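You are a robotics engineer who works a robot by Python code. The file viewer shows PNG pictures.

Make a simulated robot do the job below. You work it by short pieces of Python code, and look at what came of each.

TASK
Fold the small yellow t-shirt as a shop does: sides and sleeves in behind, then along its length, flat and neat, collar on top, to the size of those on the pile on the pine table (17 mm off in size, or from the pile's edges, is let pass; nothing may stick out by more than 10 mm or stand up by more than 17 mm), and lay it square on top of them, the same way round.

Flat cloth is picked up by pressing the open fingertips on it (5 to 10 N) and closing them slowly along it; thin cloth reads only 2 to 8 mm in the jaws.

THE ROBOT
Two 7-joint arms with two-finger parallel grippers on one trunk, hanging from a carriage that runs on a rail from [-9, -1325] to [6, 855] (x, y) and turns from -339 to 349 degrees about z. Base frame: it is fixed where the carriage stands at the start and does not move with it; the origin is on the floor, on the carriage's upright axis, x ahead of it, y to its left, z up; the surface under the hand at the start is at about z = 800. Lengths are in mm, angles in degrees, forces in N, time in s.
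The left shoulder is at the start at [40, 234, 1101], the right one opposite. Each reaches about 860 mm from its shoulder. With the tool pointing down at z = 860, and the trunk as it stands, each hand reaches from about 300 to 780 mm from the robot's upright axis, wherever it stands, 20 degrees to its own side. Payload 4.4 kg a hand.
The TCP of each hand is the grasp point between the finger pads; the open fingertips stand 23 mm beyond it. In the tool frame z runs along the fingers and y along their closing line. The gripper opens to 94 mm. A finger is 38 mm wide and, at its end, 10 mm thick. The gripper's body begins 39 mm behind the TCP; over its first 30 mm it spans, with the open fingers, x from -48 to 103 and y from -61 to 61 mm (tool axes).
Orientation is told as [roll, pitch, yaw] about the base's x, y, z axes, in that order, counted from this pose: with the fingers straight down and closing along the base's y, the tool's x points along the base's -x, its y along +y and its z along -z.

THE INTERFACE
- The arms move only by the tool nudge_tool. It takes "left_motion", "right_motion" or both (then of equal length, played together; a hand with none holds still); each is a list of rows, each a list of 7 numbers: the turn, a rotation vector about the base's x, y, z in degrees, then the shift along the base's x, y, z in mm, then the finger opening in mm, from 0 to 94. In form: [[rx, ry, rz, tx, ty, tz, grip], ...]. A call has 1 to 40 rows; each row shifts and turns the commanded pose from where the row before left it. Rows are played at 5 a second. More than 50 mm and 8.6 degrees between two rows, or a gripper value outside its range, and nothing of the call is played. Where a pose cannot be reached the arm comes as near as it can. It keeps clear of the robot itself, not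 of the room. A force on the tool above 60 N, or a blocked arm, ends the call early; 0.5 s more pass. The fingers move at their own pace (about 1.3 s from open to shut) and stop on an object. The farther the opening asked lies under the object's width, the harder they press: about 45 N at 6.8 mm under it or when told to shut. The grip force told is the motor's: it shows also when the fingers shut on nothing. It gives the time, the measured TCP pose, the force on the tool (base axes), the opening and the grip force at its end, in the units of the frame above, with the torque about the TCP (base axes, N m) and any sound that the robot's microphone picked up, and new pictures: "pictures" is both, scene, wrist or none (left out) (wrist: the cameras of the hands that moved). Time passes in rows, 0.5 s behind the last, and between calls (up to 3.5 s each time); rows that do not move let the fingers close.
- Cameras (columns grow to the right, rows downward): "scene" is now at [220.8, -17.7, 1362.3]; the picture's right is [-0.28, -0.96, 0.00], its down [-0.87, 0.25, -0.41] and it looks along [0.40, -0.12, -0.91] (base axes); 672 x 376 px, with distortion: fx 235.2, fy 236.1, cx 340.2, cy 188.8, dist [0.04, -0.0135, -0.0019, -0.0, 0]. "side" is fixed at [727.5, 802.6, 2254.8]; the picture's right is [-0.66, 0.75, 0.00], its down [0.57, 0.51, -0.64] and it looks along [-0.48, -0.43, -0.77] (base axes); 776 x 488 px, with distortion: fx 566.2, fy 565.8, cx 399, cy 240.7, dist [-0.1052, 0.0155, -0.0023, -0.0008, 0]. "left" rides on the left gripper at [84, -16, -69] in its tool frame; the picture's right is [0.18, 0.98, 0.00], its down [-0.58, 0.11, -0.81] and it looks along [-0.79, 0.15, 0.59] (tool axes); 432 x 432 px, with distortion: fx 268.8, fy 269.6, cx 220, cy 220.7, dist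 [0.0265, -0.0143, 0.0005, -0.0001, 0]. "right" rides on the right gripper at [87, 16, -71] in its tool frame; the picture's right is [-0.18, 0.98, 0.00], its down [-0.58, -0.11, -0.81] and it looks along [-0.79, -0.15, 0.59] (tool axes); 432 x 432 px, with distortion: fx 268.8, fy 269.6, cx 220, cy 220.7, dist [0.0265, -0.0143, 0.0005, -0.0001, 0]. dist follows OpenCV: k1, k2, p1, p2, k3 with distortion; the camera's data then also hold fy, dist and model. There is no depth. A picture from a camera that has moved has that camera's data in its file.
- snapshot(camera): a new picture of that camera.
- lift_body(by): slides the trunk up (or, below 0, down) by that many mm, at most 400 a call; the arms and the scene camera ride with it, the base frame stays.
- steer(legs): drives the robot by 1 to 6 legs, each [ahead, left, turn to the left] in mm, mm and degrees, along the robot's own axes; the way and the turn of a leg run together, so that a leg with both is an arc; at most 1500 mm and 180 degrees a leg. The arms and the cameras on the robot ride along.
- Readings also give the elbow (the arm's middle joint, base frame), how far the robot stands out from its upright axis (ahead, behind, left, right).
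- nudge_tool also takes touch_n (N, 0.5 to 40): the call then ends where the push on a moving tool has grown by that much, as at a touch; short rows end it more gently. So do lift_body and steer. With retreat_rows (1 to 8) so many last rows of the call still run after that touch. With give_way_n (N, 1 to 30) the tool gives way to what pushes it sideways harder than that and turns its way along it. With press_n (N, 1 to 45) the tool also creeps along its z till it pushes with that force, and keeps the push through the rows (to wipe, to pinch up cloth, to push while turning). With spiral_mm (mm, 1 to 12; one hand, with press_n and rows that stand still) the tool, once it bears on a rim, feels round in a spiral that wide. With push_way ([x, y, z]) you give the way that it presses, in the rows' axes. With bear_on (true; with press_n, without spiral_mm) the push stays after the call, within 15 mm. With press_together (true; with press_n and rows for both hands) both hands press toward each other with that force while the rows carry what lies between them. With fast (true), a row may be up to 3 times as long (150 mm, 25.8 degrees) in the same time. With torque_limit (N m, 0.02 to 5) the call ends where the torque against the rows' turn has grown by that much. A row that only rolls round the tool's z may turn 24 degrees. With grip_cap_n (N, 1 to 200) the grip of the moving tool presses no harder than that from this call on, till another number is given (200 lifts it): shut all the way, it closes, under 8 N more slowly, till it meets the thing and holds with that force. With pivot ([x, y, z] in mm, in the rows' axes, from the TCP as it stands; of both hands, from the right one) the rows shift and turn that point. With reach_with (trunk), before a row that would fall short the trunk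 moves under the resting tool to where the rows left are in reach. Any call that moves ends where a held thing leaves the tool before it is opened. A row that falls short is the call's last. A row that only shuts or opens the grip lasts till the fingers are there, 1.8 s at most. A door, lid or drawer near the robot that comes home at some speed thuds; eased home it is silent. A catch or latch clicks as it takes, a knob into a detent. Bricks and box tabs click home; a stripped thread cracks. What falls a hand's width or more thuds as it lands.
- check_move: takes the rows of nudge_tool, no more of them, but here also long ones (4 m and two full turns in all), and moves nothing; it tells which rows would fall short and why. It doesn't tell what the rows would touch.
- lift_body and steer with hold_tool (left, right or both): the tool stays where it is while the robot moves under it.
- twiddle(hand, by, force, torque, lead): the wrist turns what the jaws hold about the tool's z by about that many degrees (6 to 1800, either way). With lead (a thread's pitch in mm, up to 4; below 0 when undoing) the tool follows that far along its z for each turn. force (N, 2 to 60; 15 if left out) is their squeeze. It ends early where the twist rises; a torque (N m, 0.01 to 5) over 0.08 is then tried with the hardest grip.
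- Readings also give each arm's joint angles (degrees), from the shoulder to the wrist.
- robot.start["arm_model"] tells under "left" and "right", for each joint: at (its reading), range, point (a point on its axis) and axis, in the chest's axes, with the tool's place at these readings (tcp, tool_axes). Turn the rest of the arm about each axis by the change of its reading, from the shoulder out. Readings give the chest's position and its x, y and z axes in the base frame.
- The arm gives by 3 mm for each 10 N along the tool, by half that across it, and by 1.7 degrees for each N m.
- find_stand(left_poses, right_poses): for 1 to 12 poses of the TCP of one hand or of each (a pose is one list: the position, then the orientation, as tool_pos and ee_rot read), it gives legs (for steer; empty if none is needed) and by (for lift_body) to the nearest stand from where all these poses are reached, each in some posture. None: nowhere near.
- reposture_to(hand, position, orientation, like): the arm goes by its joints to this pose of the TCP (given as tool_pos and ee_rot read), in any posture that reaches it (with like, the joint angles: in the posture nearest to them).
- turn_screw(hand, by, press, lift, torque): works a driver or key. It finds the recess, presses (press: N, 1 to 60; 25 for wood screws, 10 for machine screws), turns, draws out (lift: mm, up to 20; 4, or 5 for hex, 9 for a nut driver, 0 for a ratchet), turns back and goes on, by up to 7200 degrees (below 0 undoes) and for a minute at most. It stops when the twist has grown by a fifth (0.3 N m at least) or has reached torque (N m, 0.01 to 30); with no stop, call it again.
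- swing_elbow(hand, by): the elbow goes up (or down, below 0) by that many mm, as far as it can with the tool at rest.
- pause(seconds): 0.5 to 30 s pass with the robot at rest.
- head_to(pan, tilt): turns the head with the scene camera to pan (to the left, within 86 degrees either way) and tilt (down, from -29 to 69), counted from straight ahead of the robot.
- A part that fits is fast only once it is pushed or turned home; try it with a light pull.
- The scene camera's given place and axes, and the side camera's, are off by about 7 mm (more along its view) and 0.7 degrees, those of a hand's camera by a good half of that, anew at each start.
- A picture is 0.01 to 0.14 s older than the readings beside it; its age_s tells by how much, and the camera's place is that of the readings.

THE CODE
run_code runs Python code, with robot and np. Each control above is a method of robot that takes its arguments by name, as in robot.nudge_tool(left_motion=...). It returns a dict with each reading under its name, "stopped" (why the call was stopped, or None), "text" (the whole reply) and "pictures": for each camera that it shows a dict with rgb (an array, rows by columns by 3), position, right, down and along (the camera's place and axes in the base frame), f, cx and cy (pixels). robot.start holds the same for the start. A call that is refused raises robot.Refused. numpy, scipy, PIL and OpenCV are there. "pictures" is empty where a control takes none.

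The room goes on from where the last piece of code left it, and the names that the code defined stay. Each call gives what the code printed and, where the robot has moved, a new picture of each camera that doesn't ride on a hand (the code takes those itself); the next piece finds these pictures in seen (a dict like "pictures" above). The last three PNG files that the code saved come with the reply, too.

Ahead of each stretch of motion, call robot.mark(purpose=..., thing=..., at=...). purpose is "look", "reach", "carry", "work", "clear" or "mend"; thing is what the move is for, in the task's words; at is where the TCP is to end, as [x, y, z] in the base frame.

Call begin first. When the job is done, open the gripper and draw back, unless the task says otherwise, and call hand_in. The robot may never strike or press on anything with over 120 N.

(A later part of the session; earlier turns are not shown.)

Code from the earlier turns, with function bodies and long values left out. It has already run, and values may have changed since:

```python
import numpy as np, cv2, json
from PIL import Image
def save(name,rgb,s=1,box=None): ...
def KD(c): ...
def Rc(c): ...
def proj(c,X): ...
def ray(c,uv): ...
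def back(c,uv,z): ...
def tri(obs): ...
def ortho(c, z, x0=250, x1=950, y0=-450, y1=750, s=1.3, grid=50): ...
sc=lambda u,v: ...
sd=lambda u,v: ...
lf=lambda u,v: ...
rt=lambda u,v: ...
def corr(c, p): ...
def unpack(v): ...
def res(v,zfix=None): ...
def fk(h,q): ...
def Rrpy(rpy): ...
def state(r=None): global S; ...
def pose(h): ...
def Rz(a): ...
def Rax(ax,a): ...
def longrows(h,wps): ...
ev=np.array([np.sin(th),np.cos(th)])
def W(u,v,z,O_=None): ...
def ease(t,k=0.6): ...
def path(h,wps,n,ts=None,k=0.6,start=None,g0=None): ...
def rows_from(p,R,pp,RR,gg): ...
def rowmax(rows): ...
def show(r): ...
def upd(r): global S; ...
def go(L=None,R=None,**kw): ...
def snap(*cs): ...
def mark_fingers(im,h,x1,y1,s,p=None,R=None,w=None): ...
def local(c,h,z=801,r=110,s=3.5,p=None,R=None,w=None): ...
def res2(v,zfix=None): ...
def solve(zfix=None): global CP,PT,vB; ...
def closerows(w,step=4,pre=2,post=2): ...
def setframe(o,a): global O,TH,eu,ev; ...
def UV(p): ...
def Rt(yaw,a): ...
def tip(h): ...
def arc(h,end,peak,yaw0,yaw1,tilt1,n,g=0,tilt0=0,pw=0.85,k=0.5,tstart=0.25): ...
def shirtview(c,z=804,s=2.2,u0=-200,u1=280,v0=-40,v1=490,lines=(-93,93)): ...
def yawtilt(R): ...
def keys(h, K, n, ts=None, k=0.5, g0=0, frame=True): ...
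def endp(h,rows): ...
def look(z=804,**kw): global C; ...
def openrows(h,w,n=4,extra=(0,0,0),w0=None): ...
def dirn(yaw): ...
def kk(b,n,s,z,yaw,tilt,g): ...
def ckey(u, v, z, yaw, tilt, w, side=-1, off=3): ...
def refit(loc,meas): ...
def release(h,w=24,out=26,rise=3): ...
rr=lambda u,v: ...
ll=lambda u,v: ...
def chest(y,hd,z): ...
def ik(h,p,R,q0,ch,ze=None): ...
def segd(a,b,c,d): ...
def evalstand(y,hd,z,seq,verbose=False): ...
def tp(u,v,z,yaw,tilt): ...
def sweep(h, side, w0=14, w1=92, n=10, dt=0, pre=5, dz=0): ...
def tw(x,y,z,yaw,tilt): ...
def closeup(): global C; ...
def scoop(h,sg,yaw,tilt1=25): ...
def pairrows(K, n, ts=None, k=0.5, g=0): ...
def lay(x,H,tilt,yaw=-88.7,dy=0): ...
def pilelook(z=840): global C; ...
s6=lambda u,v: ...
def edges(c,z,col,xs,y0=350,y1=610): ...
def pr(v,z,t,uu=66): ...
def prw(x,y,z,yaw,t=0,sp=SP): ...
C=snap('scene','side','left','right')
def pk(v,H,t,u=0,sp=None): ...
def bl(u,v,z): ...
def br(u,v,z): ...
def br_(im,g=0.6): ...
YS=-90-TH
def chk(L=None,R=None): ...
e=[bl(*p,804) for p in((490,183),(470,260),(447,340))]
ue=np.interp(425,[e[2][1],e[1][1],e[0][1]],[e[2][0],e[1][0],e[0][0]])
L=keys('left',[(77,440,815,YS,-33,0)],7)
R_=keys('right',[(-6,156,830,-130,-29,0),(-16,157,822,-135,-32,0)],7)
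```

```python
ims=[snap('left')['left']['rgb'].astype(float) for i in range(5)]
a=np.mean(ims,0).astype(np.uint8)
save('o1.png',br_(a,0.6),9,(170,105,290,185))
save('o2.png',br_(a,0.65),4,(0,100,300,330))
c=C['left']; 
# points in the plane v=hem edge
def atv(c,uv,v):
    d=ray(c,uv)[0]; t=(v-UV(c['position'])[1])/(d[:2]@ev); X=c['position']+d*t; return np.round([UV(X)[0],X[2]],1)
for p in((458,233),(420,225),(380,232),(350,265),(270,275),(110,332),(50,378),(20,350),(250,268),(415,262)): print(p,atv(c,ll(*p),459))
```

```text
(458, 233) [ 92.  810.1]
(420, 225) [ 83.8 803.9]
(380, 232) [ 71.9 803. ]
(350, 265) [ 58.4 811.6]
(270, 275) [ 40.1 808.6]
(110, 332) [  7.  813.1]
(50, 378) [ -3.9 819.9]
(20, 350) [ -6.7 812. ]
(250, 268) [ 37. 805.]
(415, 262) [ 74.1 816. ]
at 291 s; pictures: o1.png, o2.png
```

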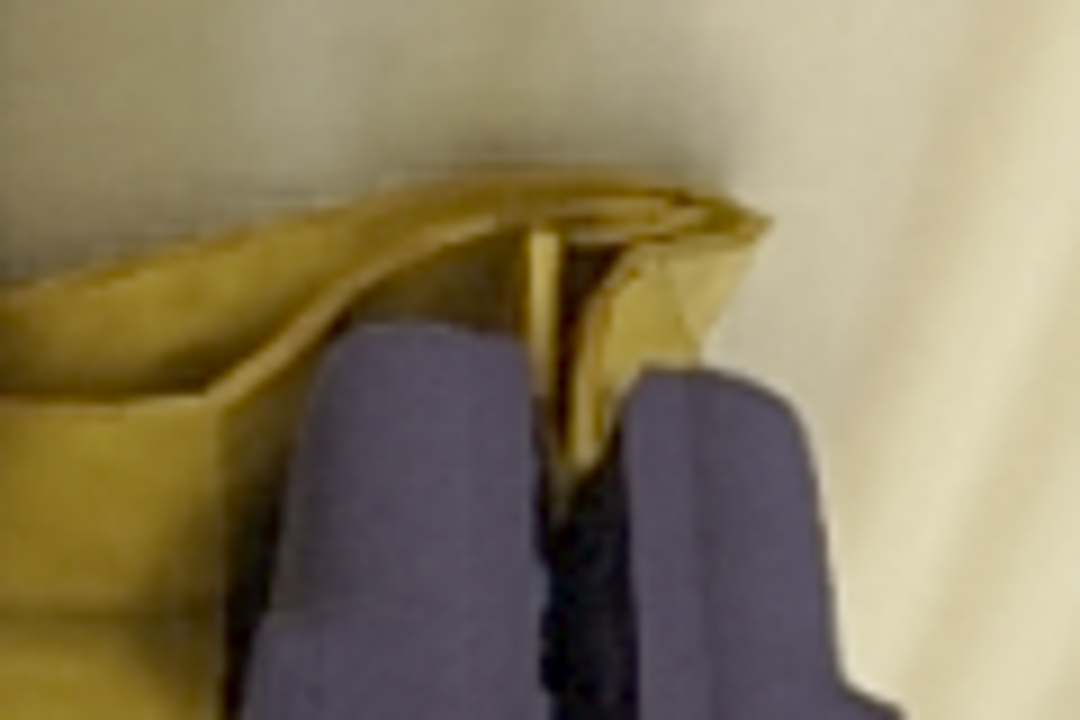

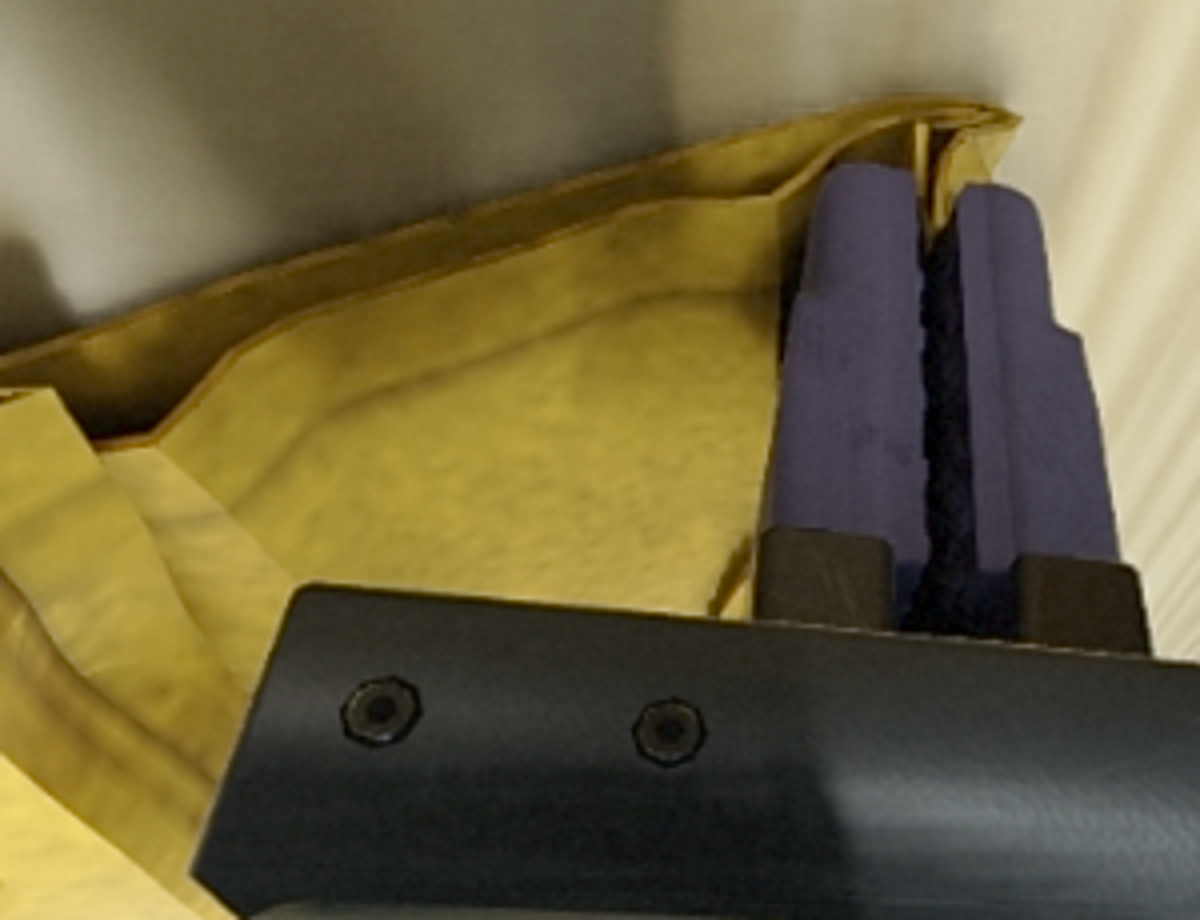

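```python
robot.mark(purpose="clear",thing="far side of the yellow t-shirt",at=[float(x) for x in W(50,440,865)])
r=go(release('left',out=28),release('right',out=28))
robot.mark(purpose="reach",thing="hem of the yellow t-shirt",at=[float(x) for x in W(-58,440,890)])
L=keys('left',[(20,446,872,YS+22,-18,28),(-50,462,885,-TH-28,-4,34)],14,ts=[1,2],g0=24,k=0.4)
R_=keys('right',[(-10,170,875,-146,-16,28),(70,225,895,-165,-2,34)],14,ts=[1,2],g0=24,k=0.4)
if chk(L,R_):
    r=go(L,R_)
    look(z=808,u0=-150,u1=200,v0=-10,v1=500,s=2.4)
```

```text
stopped: None t 293.1
left [571.4, 188.3, 866.3] [32.9, 0.2, -94.9] F [1.0, 1.5, -0.4] w 24.2 gf 0.1 q [82.7, 32.6, -97.9, 106.0, 48.1, -70.9, -12.4] elb [367.0, 495.0, 1062.0]
right [459.0, -74.6, 873.4] [32.4, 0.0, -135.1] F [-1.2, -1.6, 1.9] w 23.6 gf 0.0 q [85.2, 33.8, -102.2, 122.5, -124.1, 103.0, 45.0] elb [370.0, -333.0, 1074.0]
chest [0.8, 82.9, 1108.4] [-0.3, 82.8, 0.3]
L (np.float64(6.7), np.float64(10.7))
R (np.float64(3.8), np.float64(17.2))
every row is in reach
stopped: None t 296.4
left [465.3, 217.4, 908.2] [3.8, 0.1, -32.7] F [0.2, -1.2, -0.3] w 32.5 gf 0.1 q [81.7, 36.7, -86.4, 114.0, 80.7, -94.1, 43.8] elb [354.0, 518.0, 1065.0]
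right [564.2, -25.6, 918.0] [1.8, 0.3, -164.9] F [0.0, -0.2, 0.2] w 32.5 gf 0.0 q [83.0, 27.8, -84.5, 90.9, -97.6, 93.5, 47.8] elb [387.0, -297.0, 1070.0]
chest [0.9, 82.7, 1109.2] [-0.3, 82.8, 0.3]
at 296 s; pictures: scene, side, lr.png, o1.png, o2.png
```

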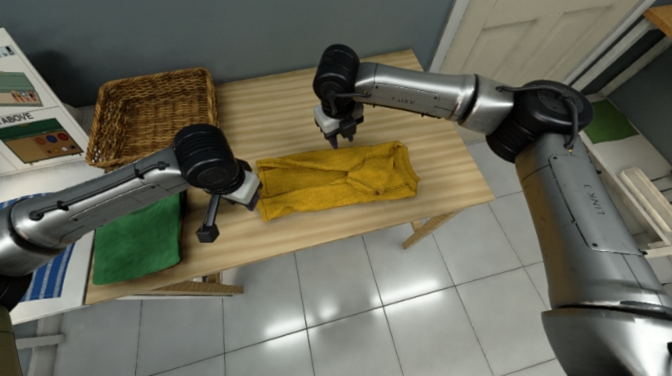

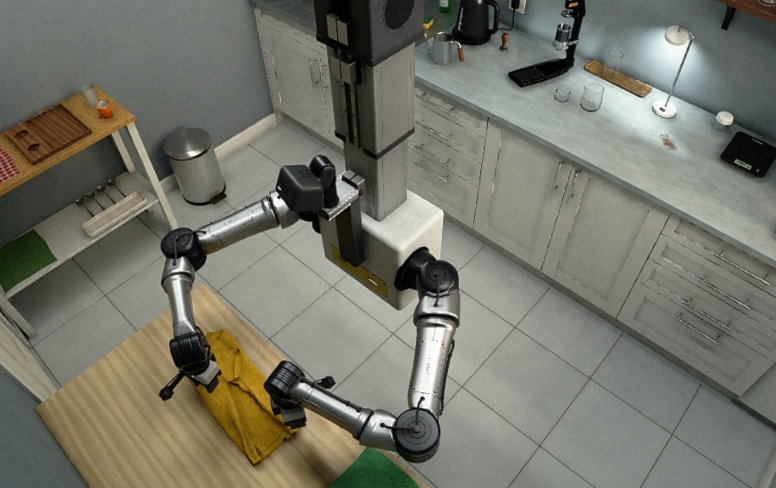

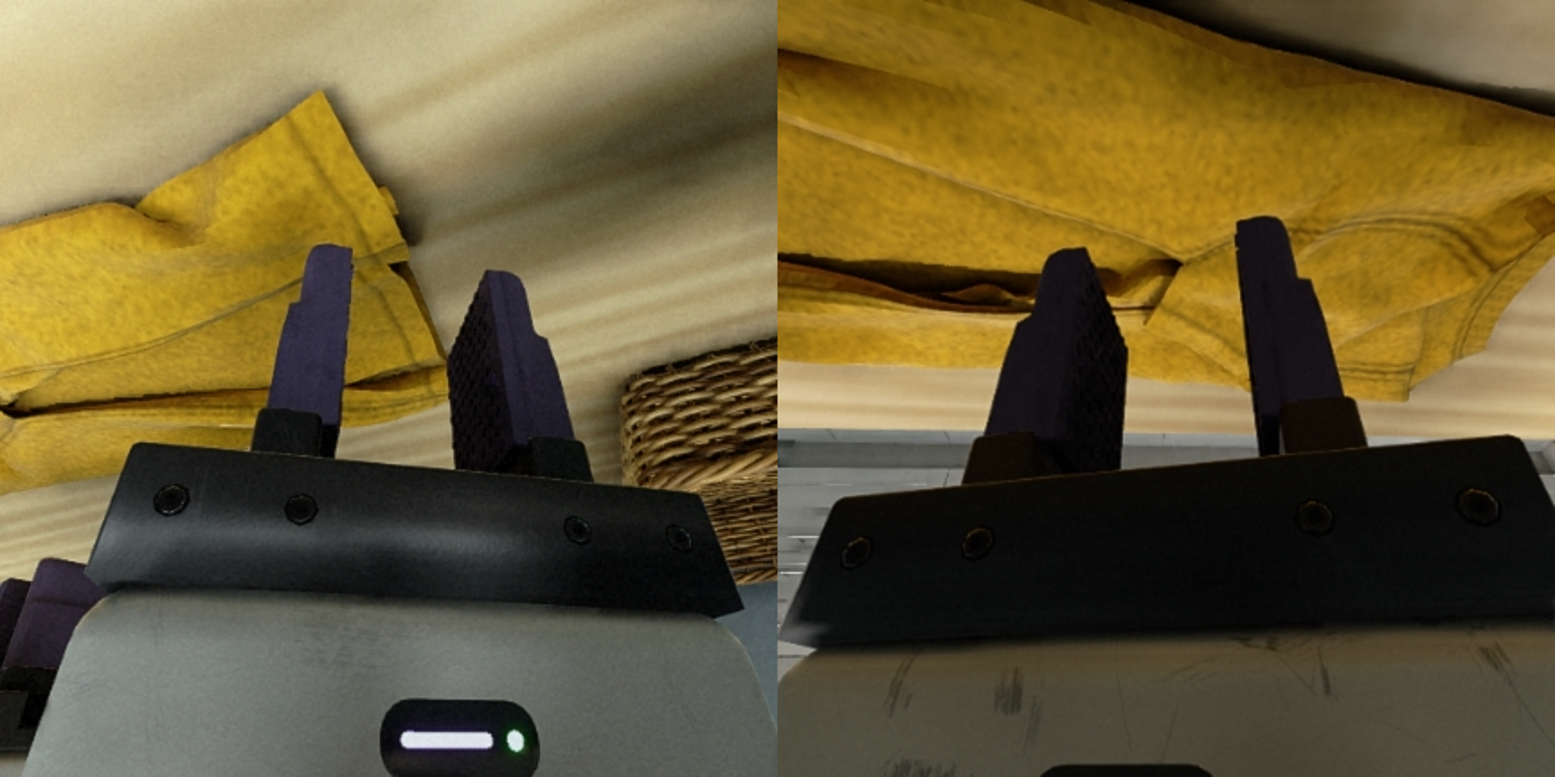

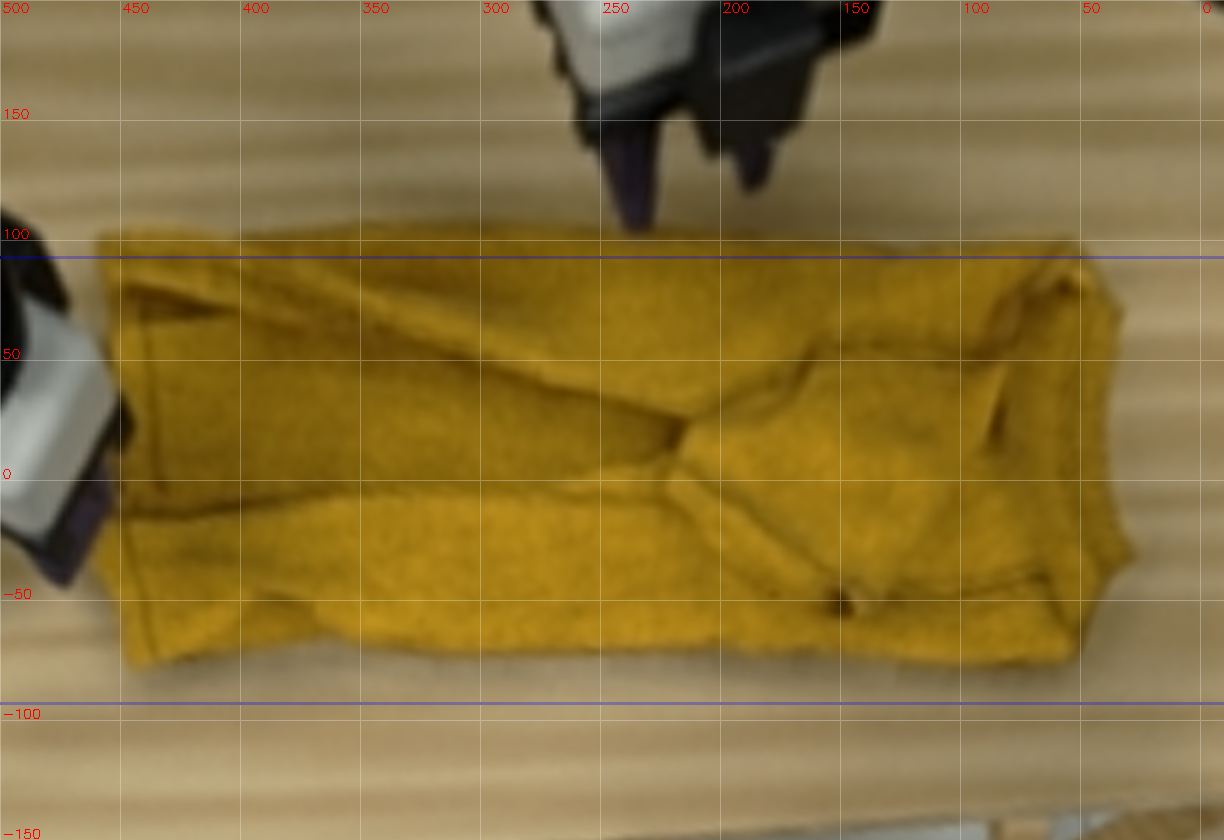

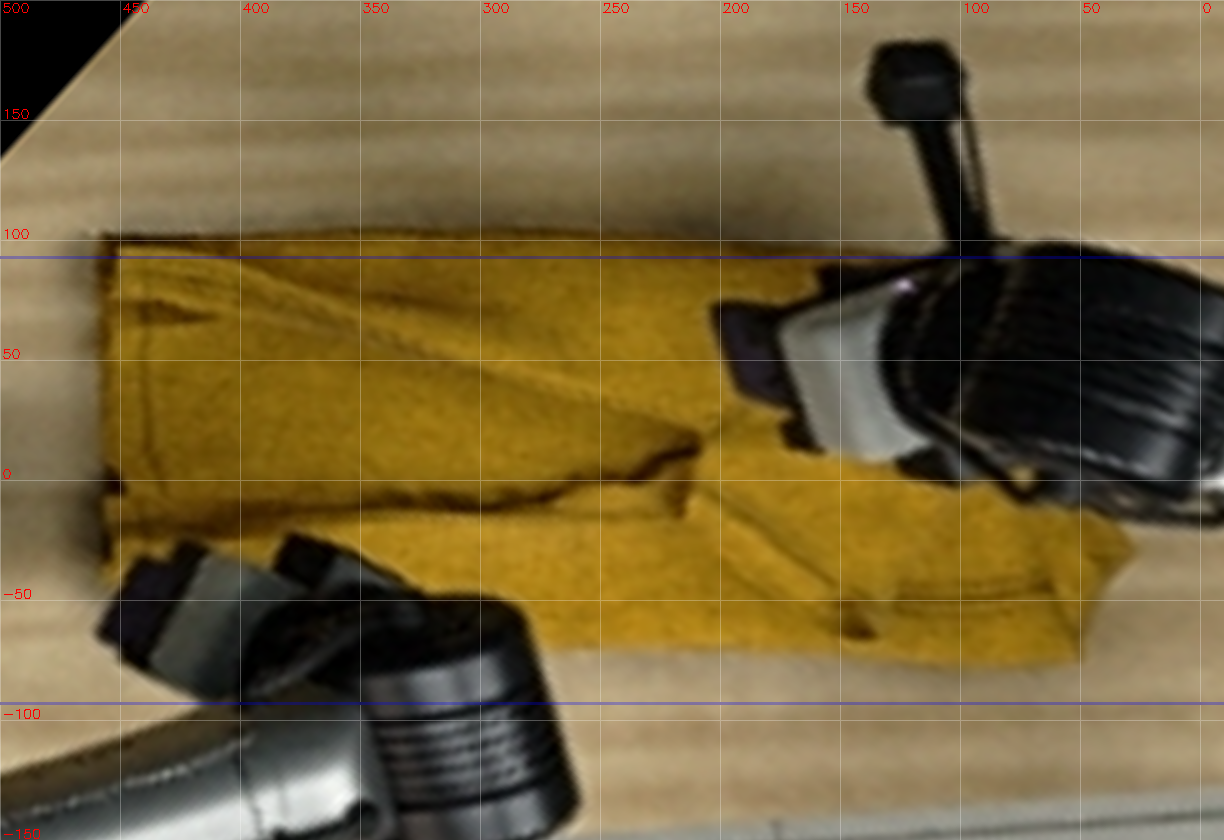

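```python
robot.mark(purpose="reach",thing="hem of the yellow t-shirt",at=[float(x) for x in W(-56,445,868)])
L=keys('left',[(-57,452,872,-TH-8,4,38),(-56,443,846,-TH,8,40)],13,ts=[1.3,2],g0=33,k=0.4)
R_=keys('right',[(84,385,878,-180,-4,38),(86,443,846,-180-TH,-7,40)],13,ts=[1.3,2],g0=33,k=0.4)
print(evalstand(82.8,0.3,1109,[(tp(-56,443,805,-TH,15),tp(82,443,805,-180-TH,-14))],True))
if chk(L,R_):
    r=go(L,R_)
    look(z=808,u0=-150,u1=200,v0=-10,v1=500,s=2.4)
    ims=[shirtview(C[c],807,s=3.6,u0=-110,u1=140,v0=340,v1=490) for c in('left','right','side')]
    Image.fromarray(br_(np.hstack(ims),0.75)).save('o1.png')
```

```text
0.0 110 [  90.   39. -111.  112.   88.  -56.   66.] [  90.  -23. -133.   33.  -60.   80.   56.]
[  0.  110.4   0. ]
L (np.float64(2.9), np.float64(6.4))
R (np.float64(2.1), np.float64(22.3))
every row is in reach
stopped: None t 299.5
left [457.5, 204.7, 868.4] [-7.7, 0.0, -4.9] F [0.0, -1.4, -0.3] w 38.8 gf 0.0 q [73.3, 38.8, -82.7, 113.7, 79.7, -85.0, 68.5] elb [338.0, 530.0, 1024.0]
right [599.3, 191.3, 868.8] [7.1, -0.2, 174.7] F [1.0, -2.3, 1.5] w 38.8 gf 0.0 q [81.3, -11.6, -88.6, 44.7, -101.3, 92.5, 62.1] elb [398.0, -44.0, 1056.0]
chest [0.8, 82.9, 1109.2] [-0.3, 82.8, 0.3]
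at 299 s; pictures: scene, side, lr.png, o2.png, o1.png
```

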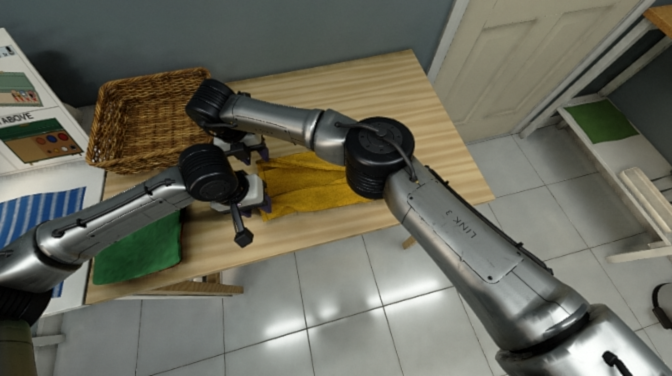

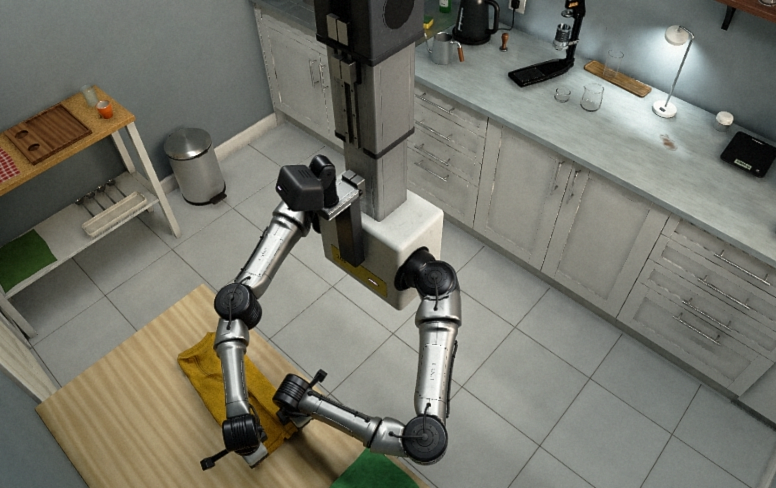

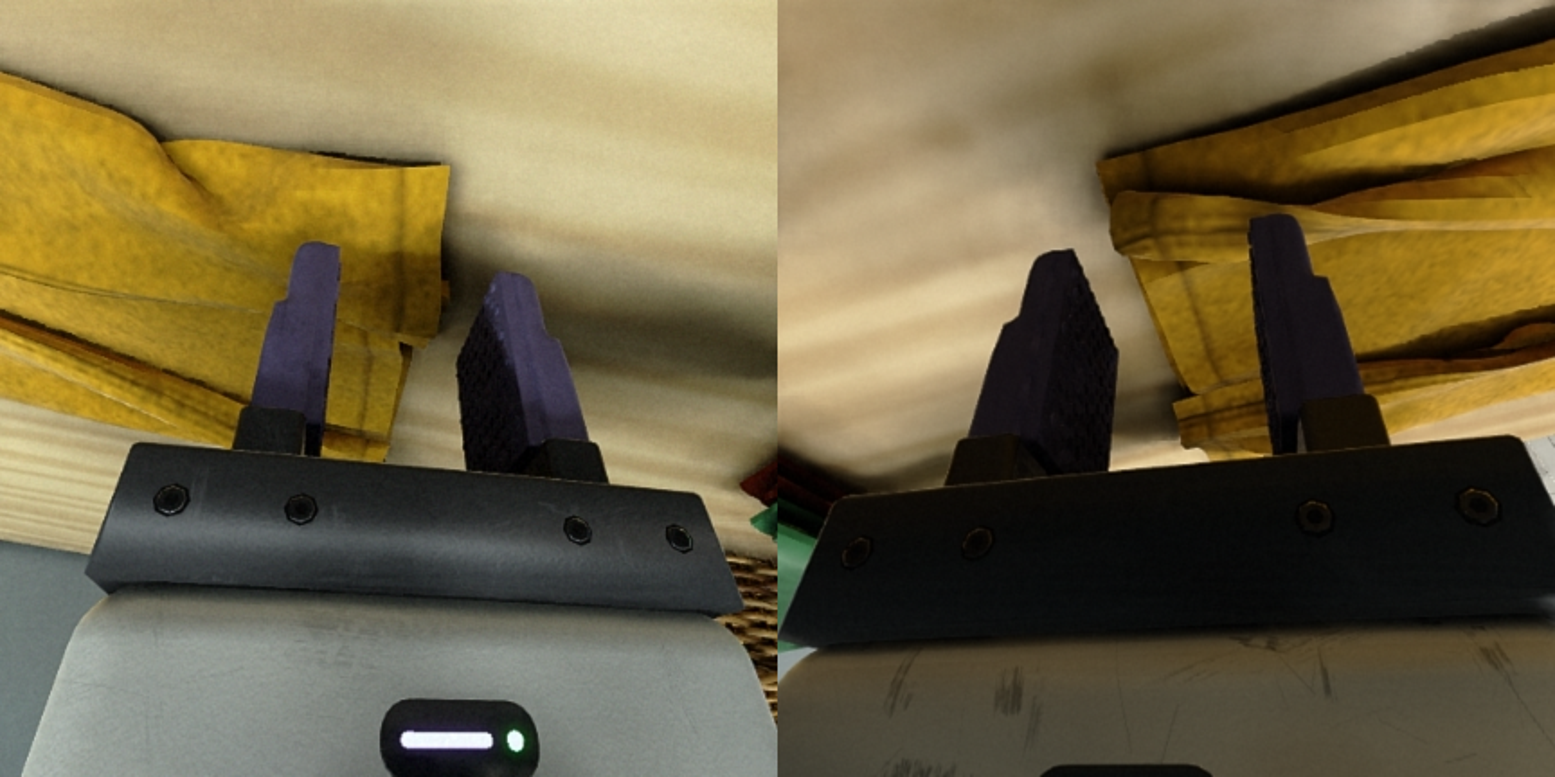

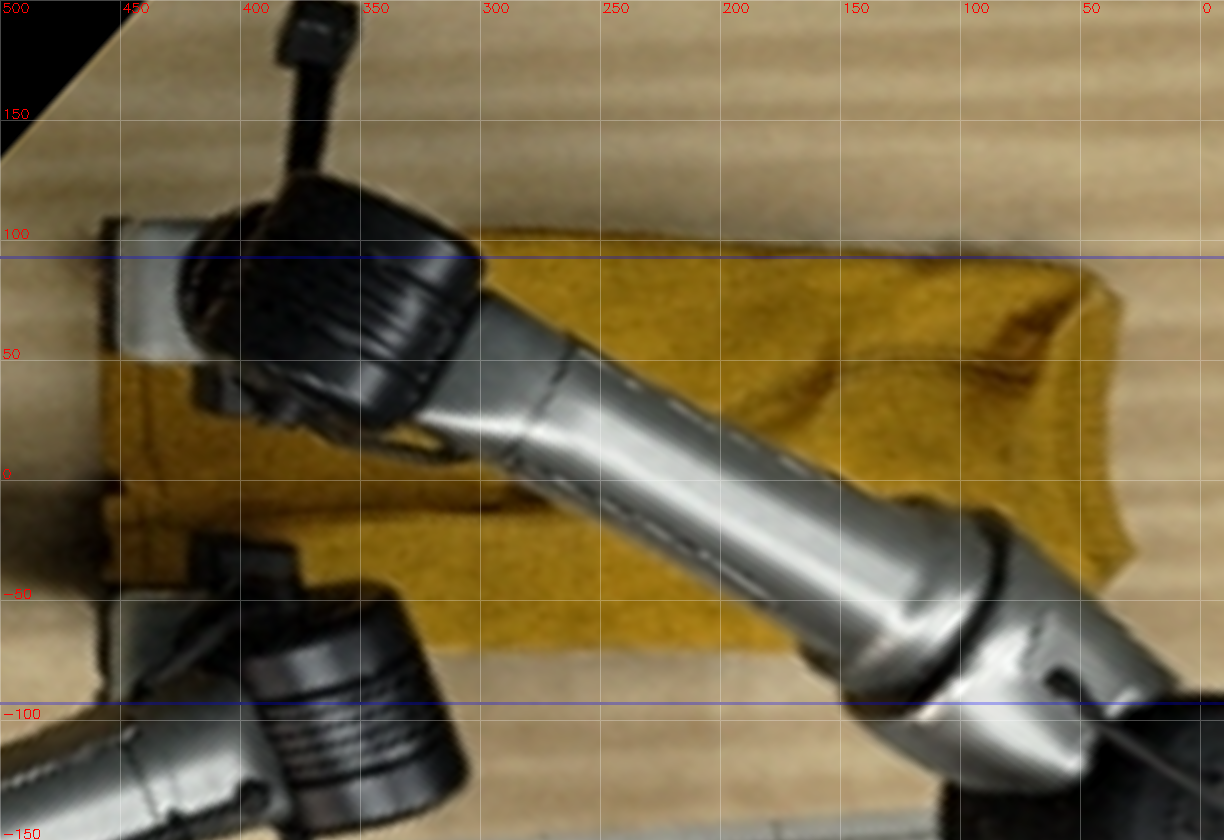

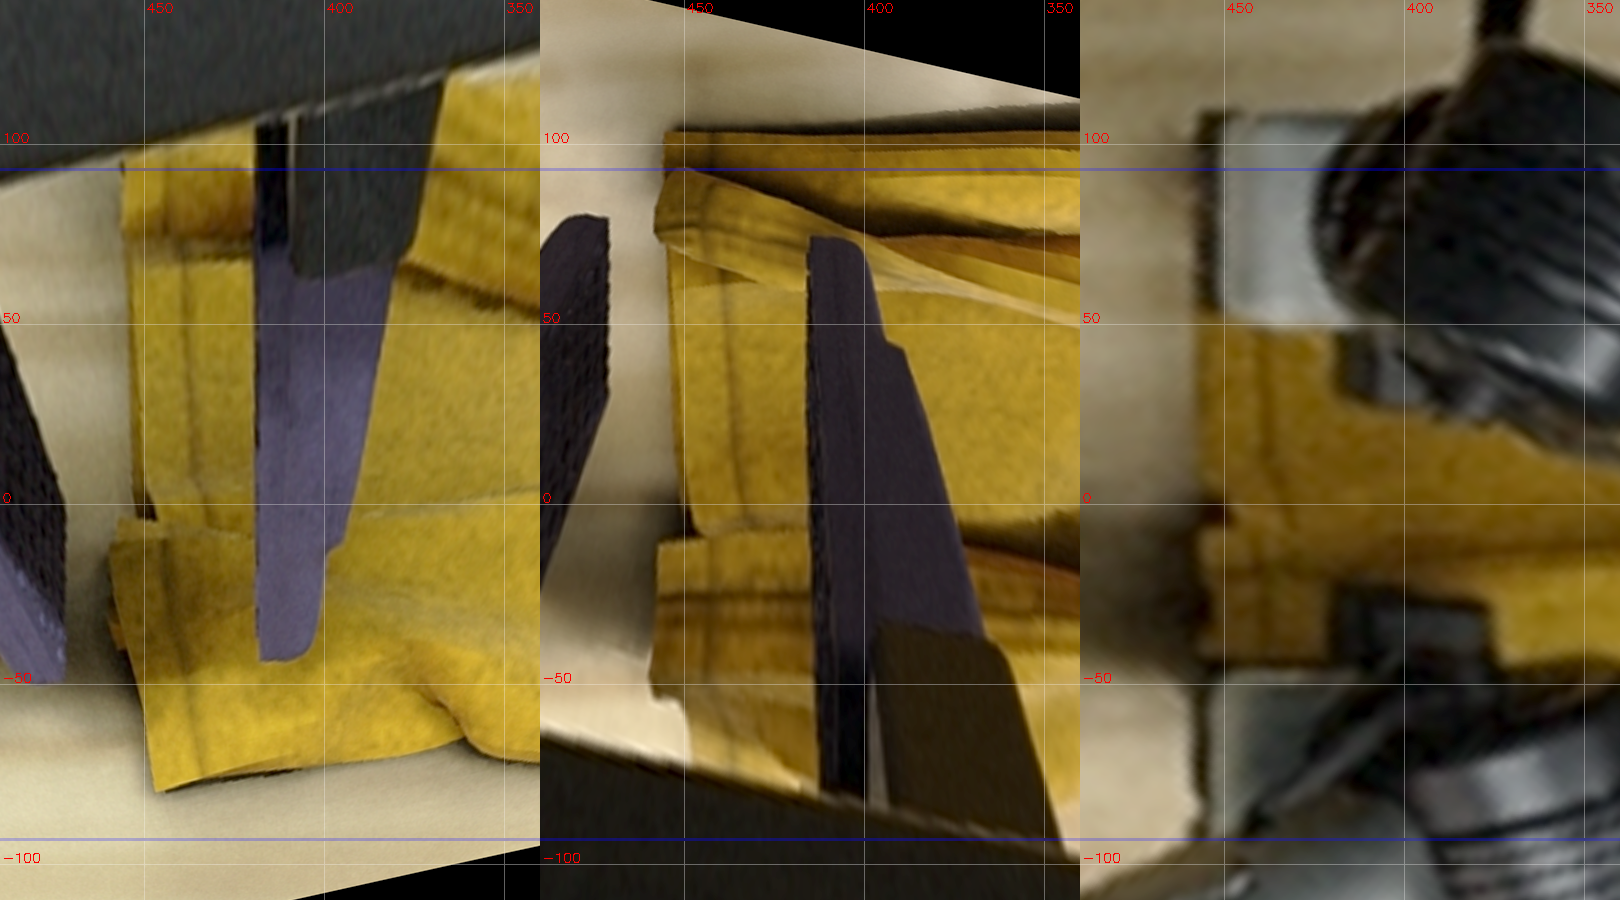

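```python
L=keys('left',[(-58,439.5,811,-TH,8,40)],5,g0=40); R_=keys('right',[(83,440.5,811,-180-TH,-7,40)],5,g0=40)
def gather(h,w,dt,pre=6,step=4):
    R=pose(h)[1]; g=list(np.arange(w-step,0,-step)); rv=R[:,0]*dt/len(g)
    return [[0,0,0,0,0,0,float(w)]]*pre+[[float(x) for x in rv]+[0,0,0,float(a)] for a in g]+[[0,0,0,0,0,0,0]]*2
if chk(L,R_):
    r=go(L,R_)
    a,b=gather('left',40,7),gather('right',40,-6)
    if chk(a,b):
        r=go(a,b,press_n=8)
        closeup(); print(yawtilt(pose('left')[1]),yawtilt(pose('right')[1]))
        Image.fromarray(shirtview(C['side'],808,u0=-150,u1=200,v0=-10,v1=500,s=2.4)).save('o2.png')
```

```text
L (np.float64(0.1), np.float64(8.9))
R (np.float64(0.2), np.float64(8.9))
every row is in reach
stopped: None t 301.0
left [455.5, 201.5, 834.3] [-8.3, -0.4, -5.0] F [0.6, 0.4, -0.3] w 38.8 gf 0.0 q [70.7, 38.5, -83.8, 113.0, 76.6, -82.5, 68.1] elb [334.0, 528.0, 1001.0]
right [597.0, 189.0, 833.5] [7.1, -0.2, 175.2] F [0.4, -1.4, 1.5] w 38.8 gf 0.0 q [79.0, -11.5, -89.8, 44.5, -102.5, 90.4, 61.6] elb [396.0, -44.0, 1033.0]
chest [0.9, 82.9, 1101.5] [-0.3, 82.8, 0.3]
L (np.float64(0.8), np.float64(0.0))
R (np.float64(0.7), np.float64(0.0))
every row is in reach
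stopped: None t 304.9
left [457.4, 198.8, 827.5] [-15.7, -0.7, -5.4] F [-0.6, -2.3, 9.8] w 3.4 gf 45.0 q [67.4, 40.6, -81.3, 112.7, 78.1, -76.3, 64.1] elb [321.0, 539.0, 989.0]
right [598.3, 188.7, 827.4] [13.0, 0.1, 175.0] F [0.2, 0.1, 8.8] w 5.0 gf 45.1 q [79.1, -15.6, -92.4, 37.6, -103.6, 93.2, 59.6] elb [387.0, -18.0, 1034.0]
chest [1.8, 82.9, 1101.5] [-0.3, 82.8, 0.3]
left [-55.96864891 435.98821572] 804.8997558638115
right [ 85.07145588 440.05799456] 804.4271458637821
(np.float64(-5.3999999999999995), np.float64(15.698886074413421)) (np.float64(175.0), np.float64(-12.999980872453742))
at 305 s; pictures: scene, side, lr.png, o2.png
```

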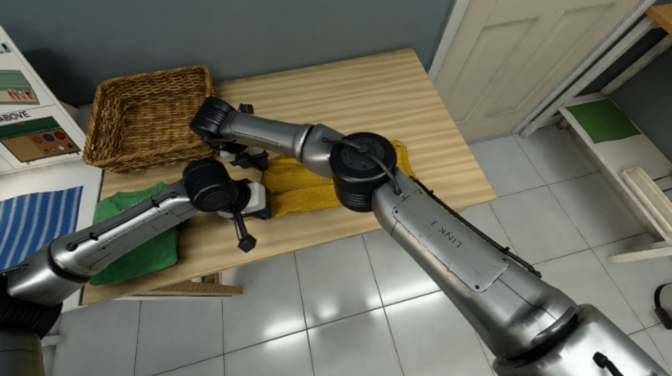

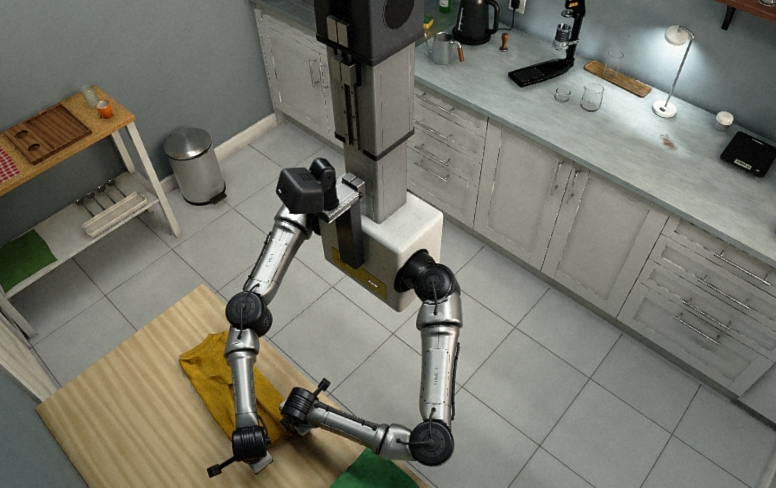

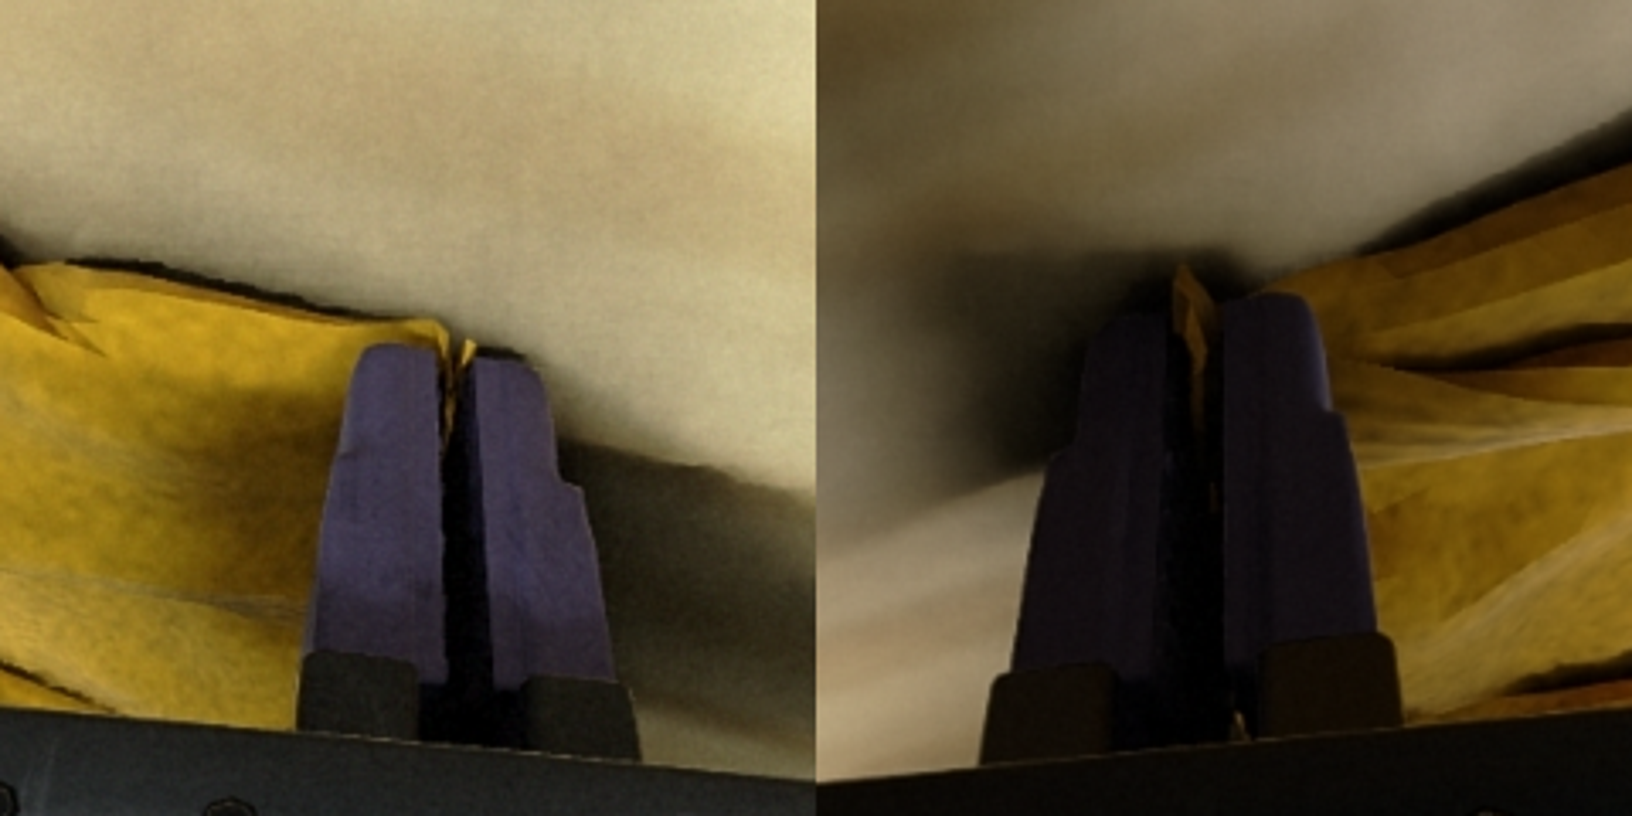

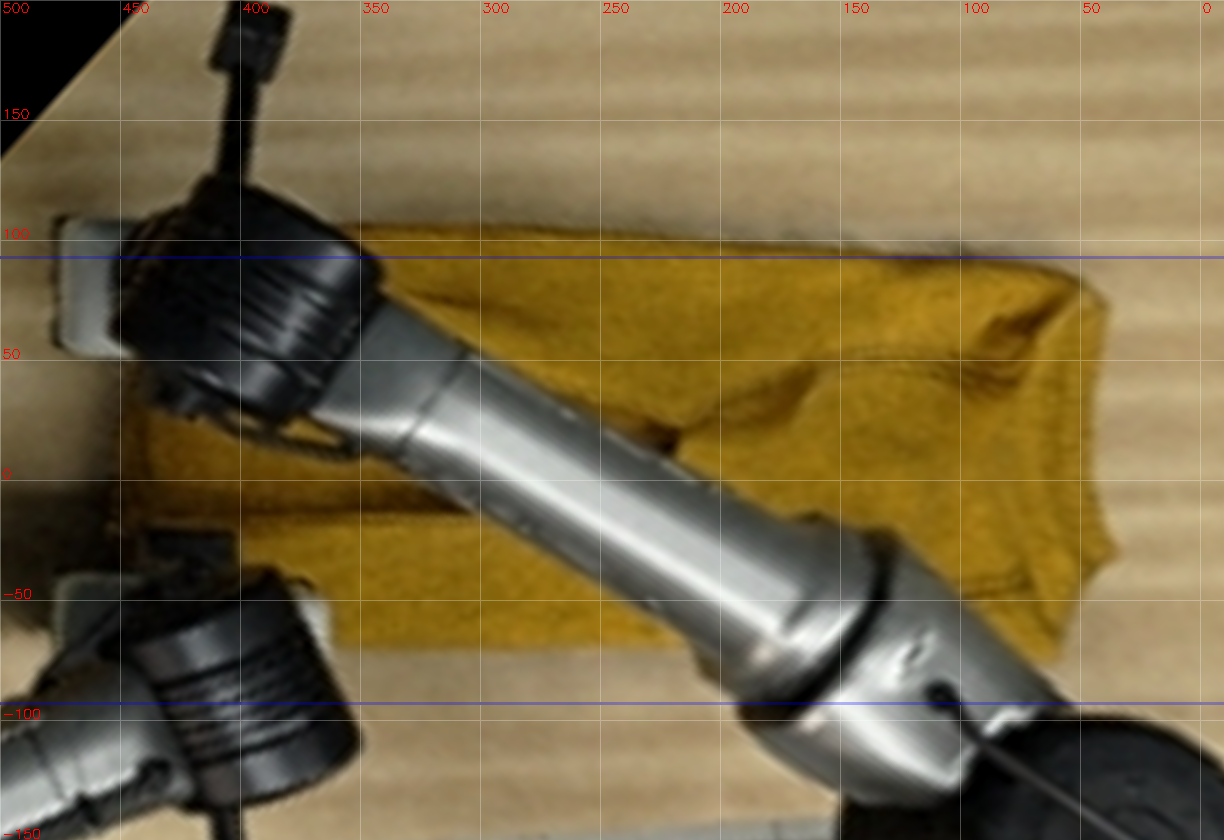

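```python
robot.mark(purpose="work",thing="hem of the yellow t-shirt: fold it up to the collar",at=[float(x) for x in W(-57,80,845)])
L=keys('left',[(-56,424,838,-TH,11,0),(-58,385,878,-TH,4,0),(-59,325,905,-TH,-5,0)],12,ts=[1,2,3.1],k=0.4)
R_=keys('right',[(83,427,838,-180-TH,-10,0),(79,386,878,-180-TH,-4,0),(76,325,905,-180-TH,5,0)],12,ts=[1,2,3.1],k=0.4)
if chk(L,R_):
    r=go(L,R_)
    if r['stopped'] is None:
        look(z=808,u0=-150,u1=200,v0=-10,v1=500,s=2.4)
```

```text
L (np.float64(2.4), np.float64(20.2))
R (np.float64(2.2), np.float64(20.7))
every row is in reach
stopped: None t 307.8
left [442.2, 82.3, 923.8] [5.5, 0.3, -4.6] F [1.5, -0.3, -0.1] w 3.4 gf 44.4 q [83.1, 15.7, -84.8, 105.7, 84.2, -100.5, 84.5] elb [406.0, 391.0, 1060.0]
right [577.2, 69.5, 924.6] [-4.9, -0.1, 175.0] F [0.3, 0.5, -1.4] w 4.7 gf 45.2 q [82.5, 16.1, -80.9, 81.2, -96.4, 91.1, 69.5] elb [408.0, -224.0, 1058.0]
chest [0.8, 82.7, 1101.3] [-0.3, 82.7, 0.3]
at 308 s; pictures: scene, side, lr.png, o1.png, o2.png
```

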